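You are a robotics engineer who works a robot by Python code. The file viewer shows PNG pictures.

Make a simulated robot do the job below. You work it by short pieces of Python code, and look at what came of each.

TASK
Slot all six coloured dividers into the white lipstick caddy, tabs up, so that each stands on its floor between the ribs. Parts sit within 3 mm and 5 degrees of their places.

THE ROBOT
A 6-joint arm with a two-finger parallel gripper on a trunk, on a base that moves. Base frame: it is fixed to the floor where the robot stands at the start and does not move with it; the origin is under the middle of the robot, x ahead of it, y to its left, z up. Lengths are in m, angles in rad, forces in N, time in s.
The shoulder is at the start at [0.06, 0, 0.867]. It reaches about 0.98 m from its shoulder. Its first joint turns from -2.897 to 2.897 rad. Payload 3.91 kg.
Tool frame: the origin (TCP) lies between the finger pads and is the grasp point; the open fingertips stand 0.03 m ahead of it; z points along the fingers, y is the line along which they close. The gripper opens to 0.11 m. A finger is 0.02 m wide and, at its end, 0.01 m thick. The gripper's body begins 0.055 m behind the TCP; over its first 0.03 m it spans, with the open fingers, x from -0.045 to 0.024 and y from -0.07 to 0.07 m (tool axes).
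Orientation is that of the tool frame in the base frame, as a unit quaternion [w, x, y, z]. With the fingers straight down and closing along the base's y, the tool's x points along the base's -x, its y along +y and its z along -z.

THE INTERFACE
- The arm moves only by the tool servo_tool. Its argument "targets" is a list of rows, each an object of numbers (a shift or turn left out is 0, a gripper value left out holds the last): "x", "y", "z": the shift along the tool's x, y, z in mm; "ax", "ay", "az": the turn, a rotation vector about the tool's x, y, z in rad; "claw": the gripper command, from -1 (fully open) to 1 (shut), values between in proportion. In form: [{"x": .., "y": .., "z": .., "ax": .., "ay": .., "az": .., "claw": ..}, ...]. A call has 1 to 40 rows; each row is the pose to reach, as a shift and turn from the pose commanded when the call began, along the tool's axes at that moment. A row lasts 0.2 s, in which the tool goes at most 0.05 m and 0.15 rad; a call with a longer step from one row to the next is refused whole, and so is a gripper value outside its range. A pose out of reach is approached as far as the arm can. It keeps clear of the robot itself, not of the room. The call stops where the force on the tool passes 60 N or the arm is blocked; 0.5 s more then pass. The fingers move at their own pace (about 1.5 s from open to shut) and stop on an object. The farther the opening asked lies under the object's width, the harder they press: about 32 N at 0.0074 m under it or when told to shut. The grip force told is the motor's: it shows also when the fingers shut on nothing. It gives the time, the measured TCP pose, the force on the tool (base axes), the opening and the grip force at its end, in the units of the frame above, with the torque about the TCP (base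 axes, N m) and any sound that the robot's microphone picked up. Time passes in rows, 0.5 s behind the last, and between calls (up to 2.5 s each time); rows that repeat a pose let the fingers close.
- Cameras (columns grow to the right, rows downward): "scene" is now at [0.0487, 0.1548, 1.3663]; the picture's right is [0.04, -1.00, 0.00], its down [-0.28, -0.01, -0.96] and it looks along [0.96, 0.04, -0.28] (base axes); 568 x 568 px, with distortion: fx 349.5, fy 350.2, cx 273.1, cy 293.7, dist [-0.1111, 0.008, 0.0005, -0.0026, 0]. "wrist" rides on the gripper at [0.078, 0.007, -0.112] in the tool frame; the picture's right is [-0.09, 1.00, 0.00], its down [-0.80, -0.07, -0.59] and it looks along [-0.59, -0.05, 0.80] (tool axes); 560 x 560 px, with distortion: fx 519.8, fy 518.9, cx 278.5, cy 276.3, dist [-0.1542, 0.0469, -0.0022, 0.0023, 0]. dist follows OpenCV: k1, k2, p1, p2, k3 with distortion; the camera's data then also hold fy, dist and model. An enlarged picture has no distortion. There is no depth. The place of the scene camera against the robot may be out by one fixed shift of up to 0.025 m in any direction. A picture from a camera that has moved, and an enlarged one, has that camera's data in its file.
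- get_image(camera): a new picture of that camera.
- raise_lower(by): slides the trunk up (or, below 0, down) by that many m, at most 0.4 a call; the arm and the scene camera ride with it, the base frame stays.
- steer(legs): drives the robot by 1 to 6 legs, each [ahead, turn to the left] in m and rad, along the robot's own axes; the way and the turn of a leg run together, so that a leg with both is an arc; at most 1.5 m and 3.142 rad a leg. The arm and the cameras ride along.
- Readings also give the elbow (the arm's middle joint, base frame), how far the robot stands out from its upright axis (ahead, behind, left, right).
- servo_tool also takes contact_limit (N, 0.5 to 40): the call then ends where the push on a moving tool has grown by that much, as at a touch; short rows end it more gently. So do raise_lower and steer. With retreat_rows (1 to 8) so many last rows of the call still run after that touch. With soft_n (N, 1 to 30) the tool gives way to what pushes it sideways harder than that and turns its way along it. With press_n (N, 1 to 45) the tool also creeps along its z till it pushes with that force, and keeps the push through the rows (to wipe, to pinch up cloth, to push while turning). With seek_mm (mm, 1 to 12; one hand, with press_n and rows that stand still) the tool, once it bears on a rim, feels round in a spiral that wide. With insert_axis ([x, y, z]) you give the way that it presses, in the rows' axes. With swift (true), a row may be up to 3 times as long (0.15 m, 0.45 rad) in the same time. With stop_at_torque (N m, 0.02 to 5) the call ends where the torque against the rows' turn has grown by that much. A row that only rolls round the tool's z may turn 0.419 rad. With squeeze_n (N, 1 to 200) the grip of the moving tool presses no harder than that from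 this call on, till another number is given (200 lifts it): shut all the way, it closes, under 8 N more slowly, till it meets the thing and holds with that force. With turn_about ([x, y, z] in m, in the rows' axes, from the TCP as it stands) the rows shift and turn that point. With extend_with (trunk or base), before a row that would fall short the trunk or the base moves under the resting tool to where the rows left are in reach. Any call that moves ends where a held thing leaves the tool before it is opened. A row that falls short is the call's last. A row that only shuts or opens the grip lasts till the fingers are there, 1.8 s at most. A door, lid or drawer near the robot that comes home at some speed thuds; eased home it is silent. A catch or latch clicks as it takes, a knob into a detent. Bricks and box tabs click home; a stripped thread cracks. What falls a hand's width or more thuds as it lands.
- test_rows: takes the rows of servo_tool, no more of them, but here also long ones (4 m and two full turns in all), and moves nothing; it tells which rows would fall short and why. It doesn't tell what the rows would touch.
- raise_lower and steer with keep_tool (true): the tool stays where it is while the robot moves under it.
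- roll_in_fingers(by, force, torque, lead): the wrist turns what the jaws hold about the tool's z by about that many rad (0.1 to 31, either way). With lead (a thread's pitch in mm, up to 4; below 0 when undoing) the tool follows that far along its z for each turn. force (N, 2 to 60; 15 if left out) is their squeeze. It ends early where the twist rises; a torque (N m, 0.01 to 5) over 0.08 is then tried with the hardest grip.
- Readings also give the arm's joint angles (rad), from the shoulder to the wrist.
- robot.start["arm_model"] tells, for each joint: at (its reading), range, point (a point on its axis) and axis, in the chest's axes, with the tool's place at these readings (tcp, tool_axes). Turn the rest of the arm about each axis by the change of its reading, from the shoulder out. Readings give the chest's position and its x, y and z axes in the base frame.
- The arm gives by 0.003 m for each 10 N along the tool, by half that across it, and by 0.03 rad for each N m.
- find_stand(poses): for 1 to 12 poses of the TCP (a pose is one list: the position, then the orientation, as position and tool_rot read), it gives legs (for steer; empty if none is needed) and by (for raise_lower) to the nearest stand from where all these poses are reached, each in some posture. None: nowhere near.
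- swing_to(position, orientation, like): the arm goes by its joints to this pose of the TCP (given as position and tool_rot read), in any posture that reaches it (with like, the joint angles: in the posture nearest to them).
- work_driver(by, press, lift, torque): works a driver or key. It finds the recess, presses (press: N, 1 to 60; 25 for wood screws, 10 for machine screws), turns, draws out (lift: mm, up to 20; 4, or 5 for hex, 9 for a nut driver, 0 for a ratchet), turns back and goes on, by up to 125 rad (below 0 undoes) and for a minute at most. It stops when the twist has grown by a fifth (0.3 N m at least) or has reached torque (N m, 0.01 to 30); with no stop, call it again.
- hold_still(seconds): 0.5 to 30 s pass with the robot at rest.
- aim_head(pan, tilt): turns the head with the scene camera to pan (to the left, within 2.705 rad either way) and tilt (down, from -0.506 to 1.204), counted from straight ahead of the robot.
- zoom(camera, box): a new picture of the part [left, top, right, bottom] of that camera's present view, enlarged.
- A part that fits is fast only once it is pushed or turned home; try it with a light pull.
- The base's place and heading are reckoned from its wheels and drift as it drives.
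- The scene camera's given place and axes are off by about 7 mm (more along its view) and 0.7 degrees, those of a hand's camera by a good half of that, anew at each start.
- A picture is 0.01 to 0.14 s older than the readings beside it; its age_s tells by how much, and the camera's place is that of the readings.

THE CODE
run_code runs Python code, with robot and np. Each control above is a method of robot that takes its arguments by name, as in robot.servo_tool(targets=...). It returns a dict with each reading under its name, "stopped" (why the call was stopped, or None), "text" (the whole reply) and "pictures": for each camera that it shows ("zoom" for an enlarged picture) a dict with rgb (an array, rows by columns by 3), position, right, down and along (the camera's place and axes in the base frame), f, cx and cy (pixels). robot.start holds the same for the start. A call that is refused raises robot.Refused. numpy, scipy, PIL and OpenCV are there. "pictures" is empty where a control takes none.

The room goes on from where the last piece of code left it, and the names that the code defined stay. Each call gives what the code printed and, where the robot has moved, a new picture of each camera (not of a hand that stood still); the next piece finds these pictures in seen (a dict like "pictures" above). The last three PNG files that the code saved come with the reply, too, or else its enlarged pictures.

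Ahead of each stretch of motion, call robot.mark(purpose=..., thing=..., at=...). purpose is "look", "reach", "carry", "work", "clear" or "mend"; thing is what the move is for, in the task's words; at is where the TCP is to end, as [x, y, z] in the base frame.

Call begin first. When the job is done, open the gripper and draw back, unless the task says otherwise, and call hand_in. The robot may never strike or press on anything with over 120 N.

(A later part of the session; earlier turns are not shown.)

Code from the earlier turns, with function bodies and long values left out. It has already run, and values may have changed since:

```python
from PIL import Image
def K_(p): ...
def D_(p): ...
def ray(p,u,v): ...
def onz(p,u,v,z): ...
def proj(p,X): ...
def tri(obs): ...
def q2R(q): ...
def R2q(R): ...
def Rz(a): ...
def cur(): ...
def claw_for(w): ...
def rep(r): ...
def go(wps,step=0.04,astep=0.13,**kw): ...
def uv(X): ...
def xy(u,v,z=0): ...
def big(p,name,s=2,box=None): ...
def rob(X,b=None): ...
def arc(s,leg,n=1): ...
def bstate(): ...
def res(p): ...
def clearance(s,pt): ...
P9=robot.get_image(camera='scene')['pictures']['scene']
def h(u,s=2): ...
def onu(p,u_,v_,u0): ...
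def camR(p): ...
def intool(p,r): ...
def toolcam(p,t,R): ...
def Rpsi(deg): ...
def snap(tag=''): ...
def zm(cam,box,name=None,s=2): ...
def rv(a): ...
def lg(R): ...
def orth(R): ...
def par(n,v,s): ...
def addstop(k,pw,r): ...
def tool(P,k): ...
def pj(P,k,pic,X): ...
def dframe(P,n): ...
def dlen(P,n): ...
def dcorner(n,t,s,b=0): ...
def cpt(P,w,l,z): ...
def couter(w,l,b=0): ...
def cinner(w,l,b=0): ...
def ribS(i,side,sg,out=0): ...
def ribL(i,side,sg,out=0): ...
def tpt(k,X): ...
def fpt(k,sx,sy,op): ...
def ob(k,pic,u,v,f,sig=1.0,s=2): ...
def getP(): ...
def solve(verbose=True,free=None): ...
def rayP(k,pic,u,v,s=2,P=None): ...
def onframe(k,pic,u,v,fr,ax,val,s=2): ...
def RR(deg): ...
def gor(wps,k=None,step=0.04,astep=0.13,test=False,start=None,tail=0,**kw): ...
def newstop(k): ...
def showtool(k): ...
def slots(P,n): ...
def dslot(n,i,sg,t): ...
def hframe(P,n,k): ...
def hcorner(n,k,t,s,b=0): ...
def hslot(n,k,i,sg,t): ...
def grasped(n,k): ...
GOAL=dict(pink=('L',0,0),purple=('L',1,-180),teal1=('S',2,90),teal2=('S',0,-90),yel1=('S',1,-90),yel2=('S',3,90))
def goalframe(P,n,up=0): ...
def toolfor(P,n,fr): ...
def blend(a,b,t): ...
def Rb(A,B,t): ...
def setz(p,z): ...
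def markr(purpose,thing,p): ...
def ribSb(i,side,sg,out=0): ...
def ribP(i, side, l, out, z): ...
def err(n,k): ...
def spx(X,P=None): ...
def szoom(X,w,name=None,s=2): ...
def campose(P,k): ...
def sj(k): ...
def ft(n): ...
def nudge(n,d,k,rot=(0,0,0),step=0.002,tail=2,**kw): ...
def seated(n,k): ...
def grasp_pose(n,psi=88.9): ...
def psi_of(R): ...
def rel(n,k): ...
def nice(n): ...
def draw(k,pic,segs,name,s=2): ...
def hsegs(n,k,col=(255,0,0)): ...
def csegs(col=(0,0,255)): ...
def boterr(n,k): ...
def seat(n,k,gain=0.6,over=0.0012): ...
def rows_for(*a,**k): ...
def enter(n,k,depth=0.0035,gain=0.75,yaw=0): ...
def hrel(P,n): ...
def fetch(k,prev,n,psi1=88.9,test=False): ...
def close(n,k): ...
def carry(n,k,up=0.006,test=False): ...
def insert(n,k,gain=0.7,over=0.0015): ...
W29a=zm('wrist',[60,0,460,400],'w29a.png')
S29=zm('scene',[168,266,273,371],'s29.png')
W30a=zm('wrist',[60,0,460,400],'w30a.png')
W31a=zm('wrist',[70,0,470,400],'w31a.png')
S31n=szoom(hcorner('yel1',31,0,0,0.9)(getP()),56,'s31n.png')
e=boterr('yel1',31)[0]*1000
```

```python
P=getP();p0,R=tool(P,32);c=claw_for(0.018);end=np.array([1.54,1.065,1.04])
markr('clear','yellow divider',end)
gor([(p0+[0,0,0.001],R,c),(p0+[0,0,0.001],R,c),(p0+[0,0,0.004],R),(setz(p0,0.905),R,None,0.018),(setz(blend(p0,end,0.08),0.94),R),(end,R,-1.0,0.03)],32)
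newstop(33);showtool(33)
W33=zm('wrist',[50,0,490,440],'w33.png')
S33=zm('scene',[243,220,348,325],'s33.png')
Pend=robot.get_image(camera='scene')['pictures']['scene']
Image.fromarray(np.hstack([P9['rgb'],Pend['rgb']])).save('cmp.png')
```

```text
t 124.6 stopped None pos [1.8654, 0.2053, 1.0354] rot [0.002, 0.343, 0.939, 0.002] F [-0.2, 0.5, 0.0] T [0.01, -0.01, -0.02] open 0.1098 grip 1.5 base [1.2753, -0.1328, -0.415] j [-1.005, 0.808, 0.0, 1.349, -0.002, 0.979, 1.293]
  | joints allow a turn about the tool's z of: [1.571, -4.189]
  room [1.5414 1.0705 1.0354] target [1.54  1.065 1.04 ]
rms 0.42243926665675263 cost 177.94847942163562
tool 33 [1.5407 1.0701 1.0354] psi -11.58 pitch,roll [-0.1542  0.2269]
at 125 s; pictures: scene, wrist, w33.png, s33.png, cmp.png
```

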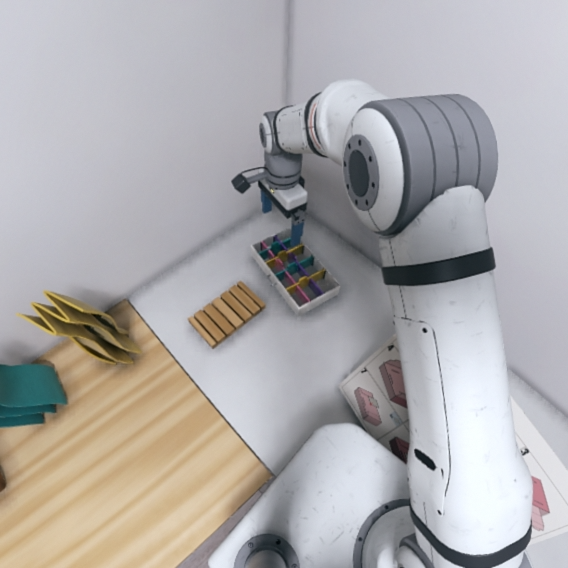

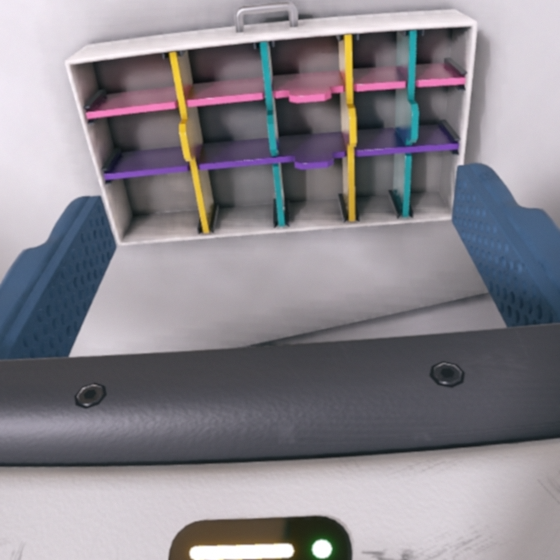

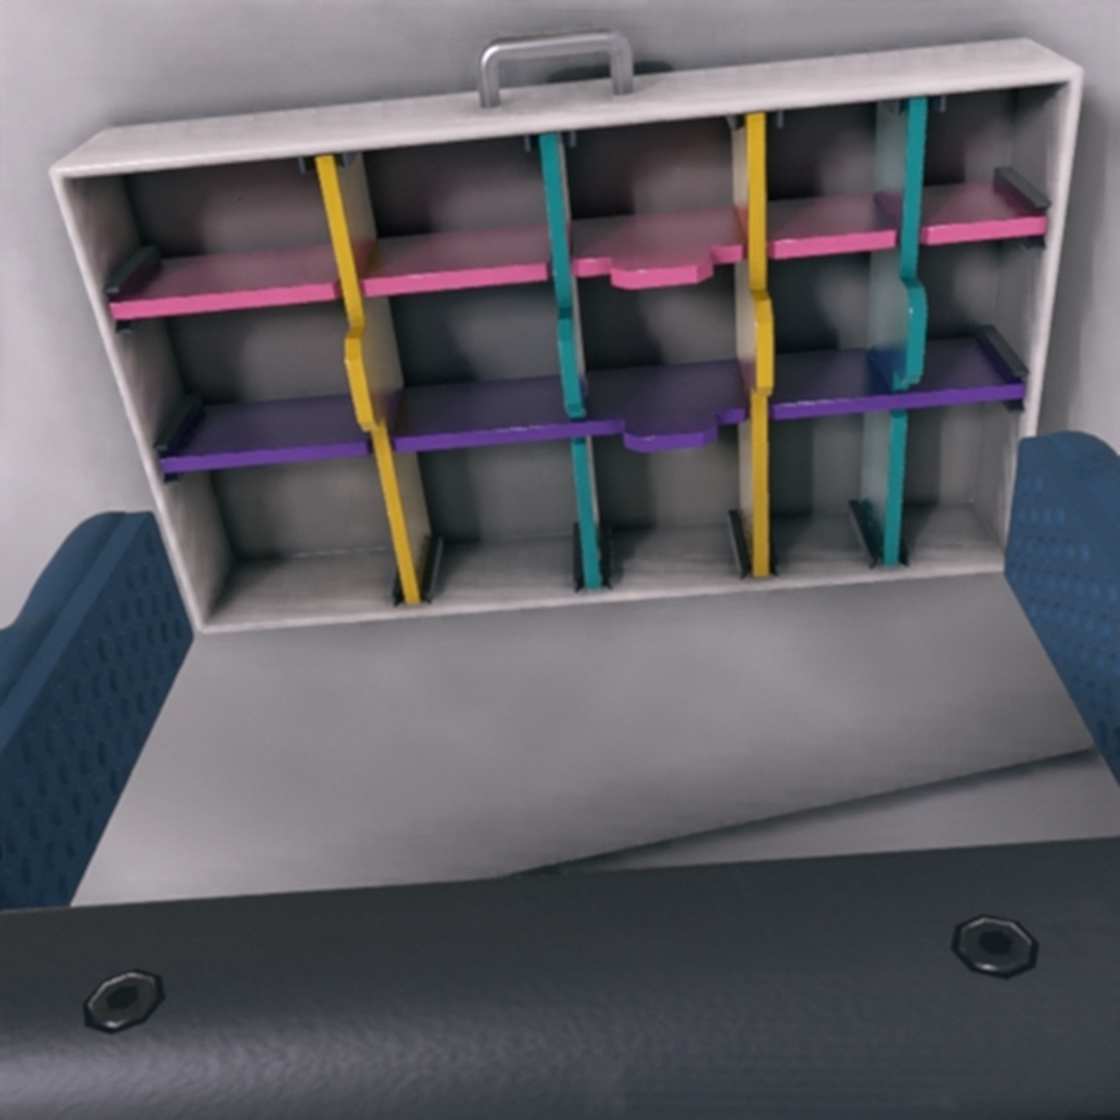

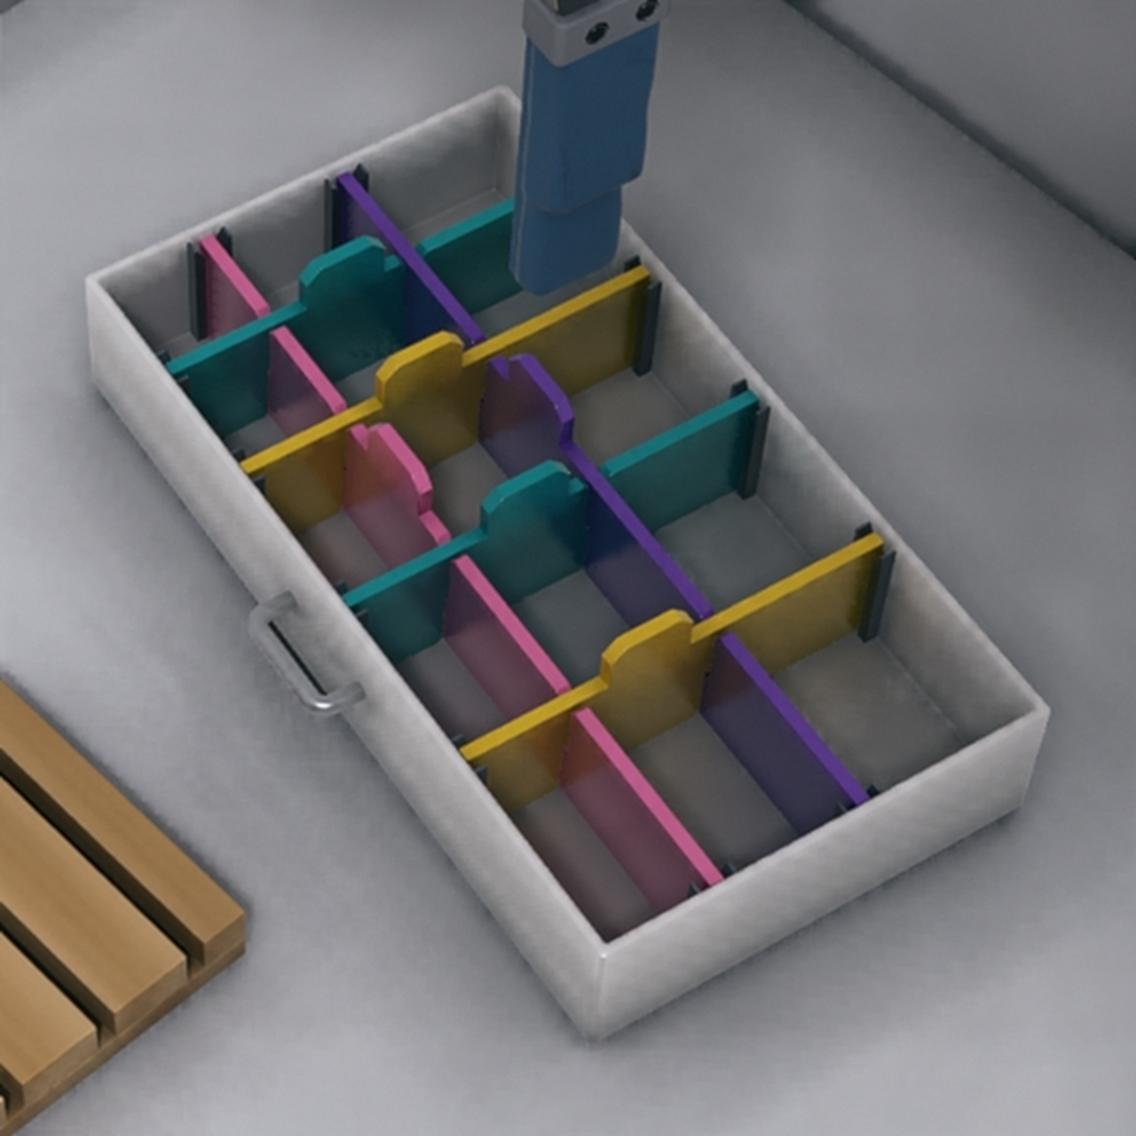

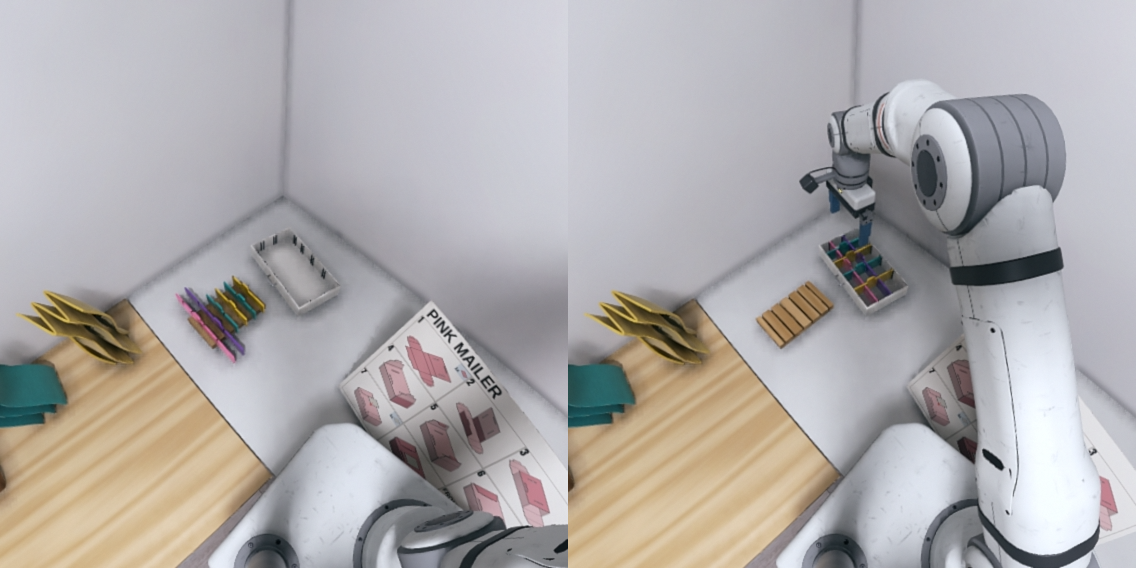

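```python
for (u,v),f in [((64,178),cinner(-1,-1)),((1070,82),cinner(-1,1)),((527,151),ribS(2,-1,-1,1)),((578,146),ribS(2,-1,1,1)),((945,111),ribS(0,-1,1,1)),((302,172),ribS(3,-1,-1,1)),((395,607),ribS(3,1,-1)),((908,564),ribS(0,1,1))]: ob(33,W33,u,v,f,1.5)
solve(False,['k33'])
def gc(n,t_,s_):
    def f(P):
        p,R=goalframe(P,n,P['dz'][0]);return p+R@np.array([t_*P['T'][0]/2,s_*dlen(P,n)/2,0])
    return f
segs=[(gc(n,t_,-1),gc(n,t_,1),(0,255,0)) for n in GOAL for t_ in (-1,1)]
draw('S',S33,segs,'ov1.png');draw(33,W33,segs,'ov2.png')
```

```text
rms 0.42540240937619317 cost 182.14618424525707
at 125 s; pictures: ov1.png, ov2.png
```

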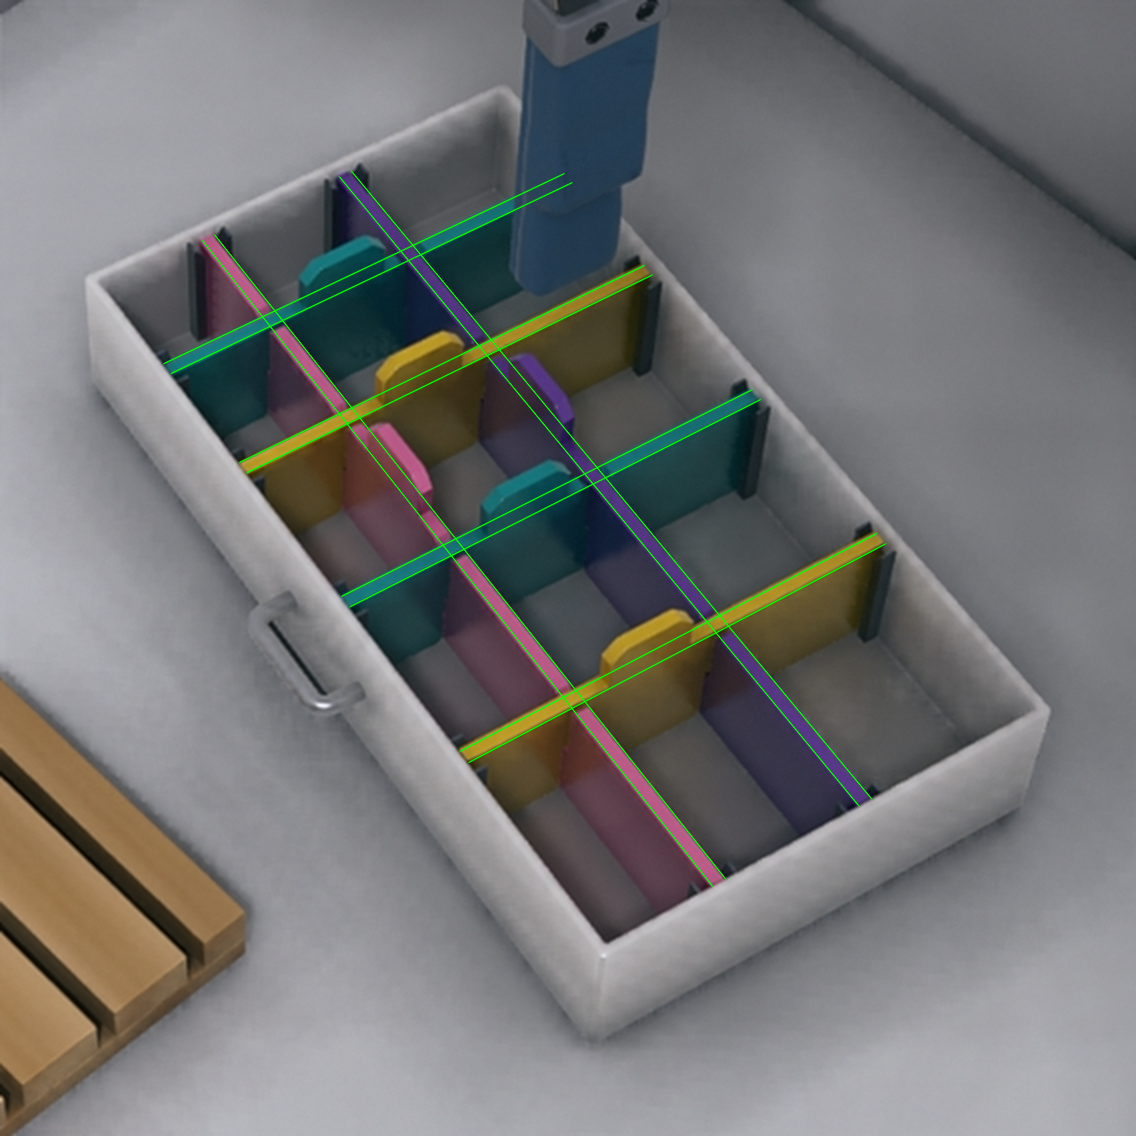

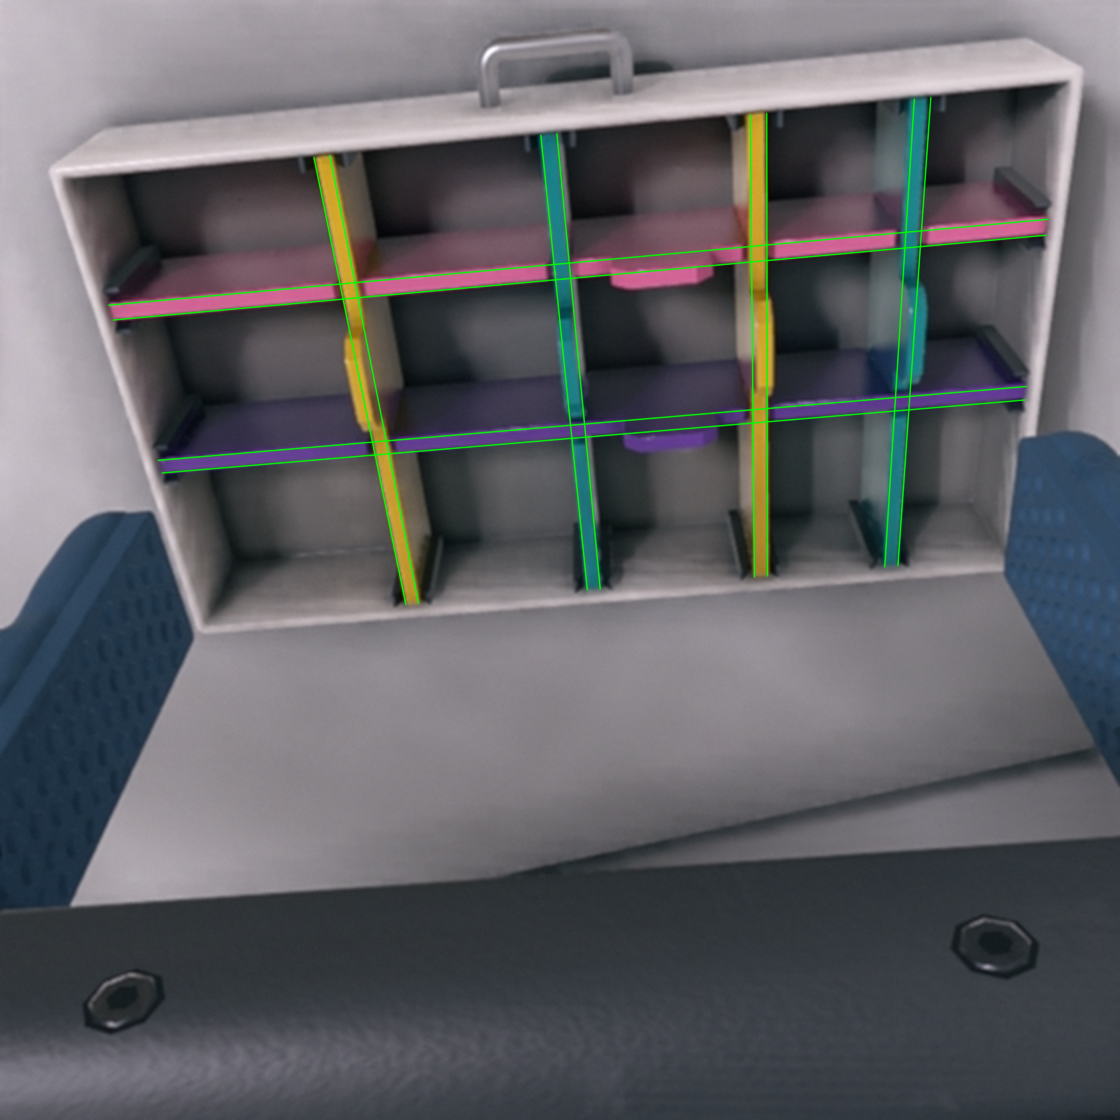

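Request:
hand_in()

```text
Handed in.
```

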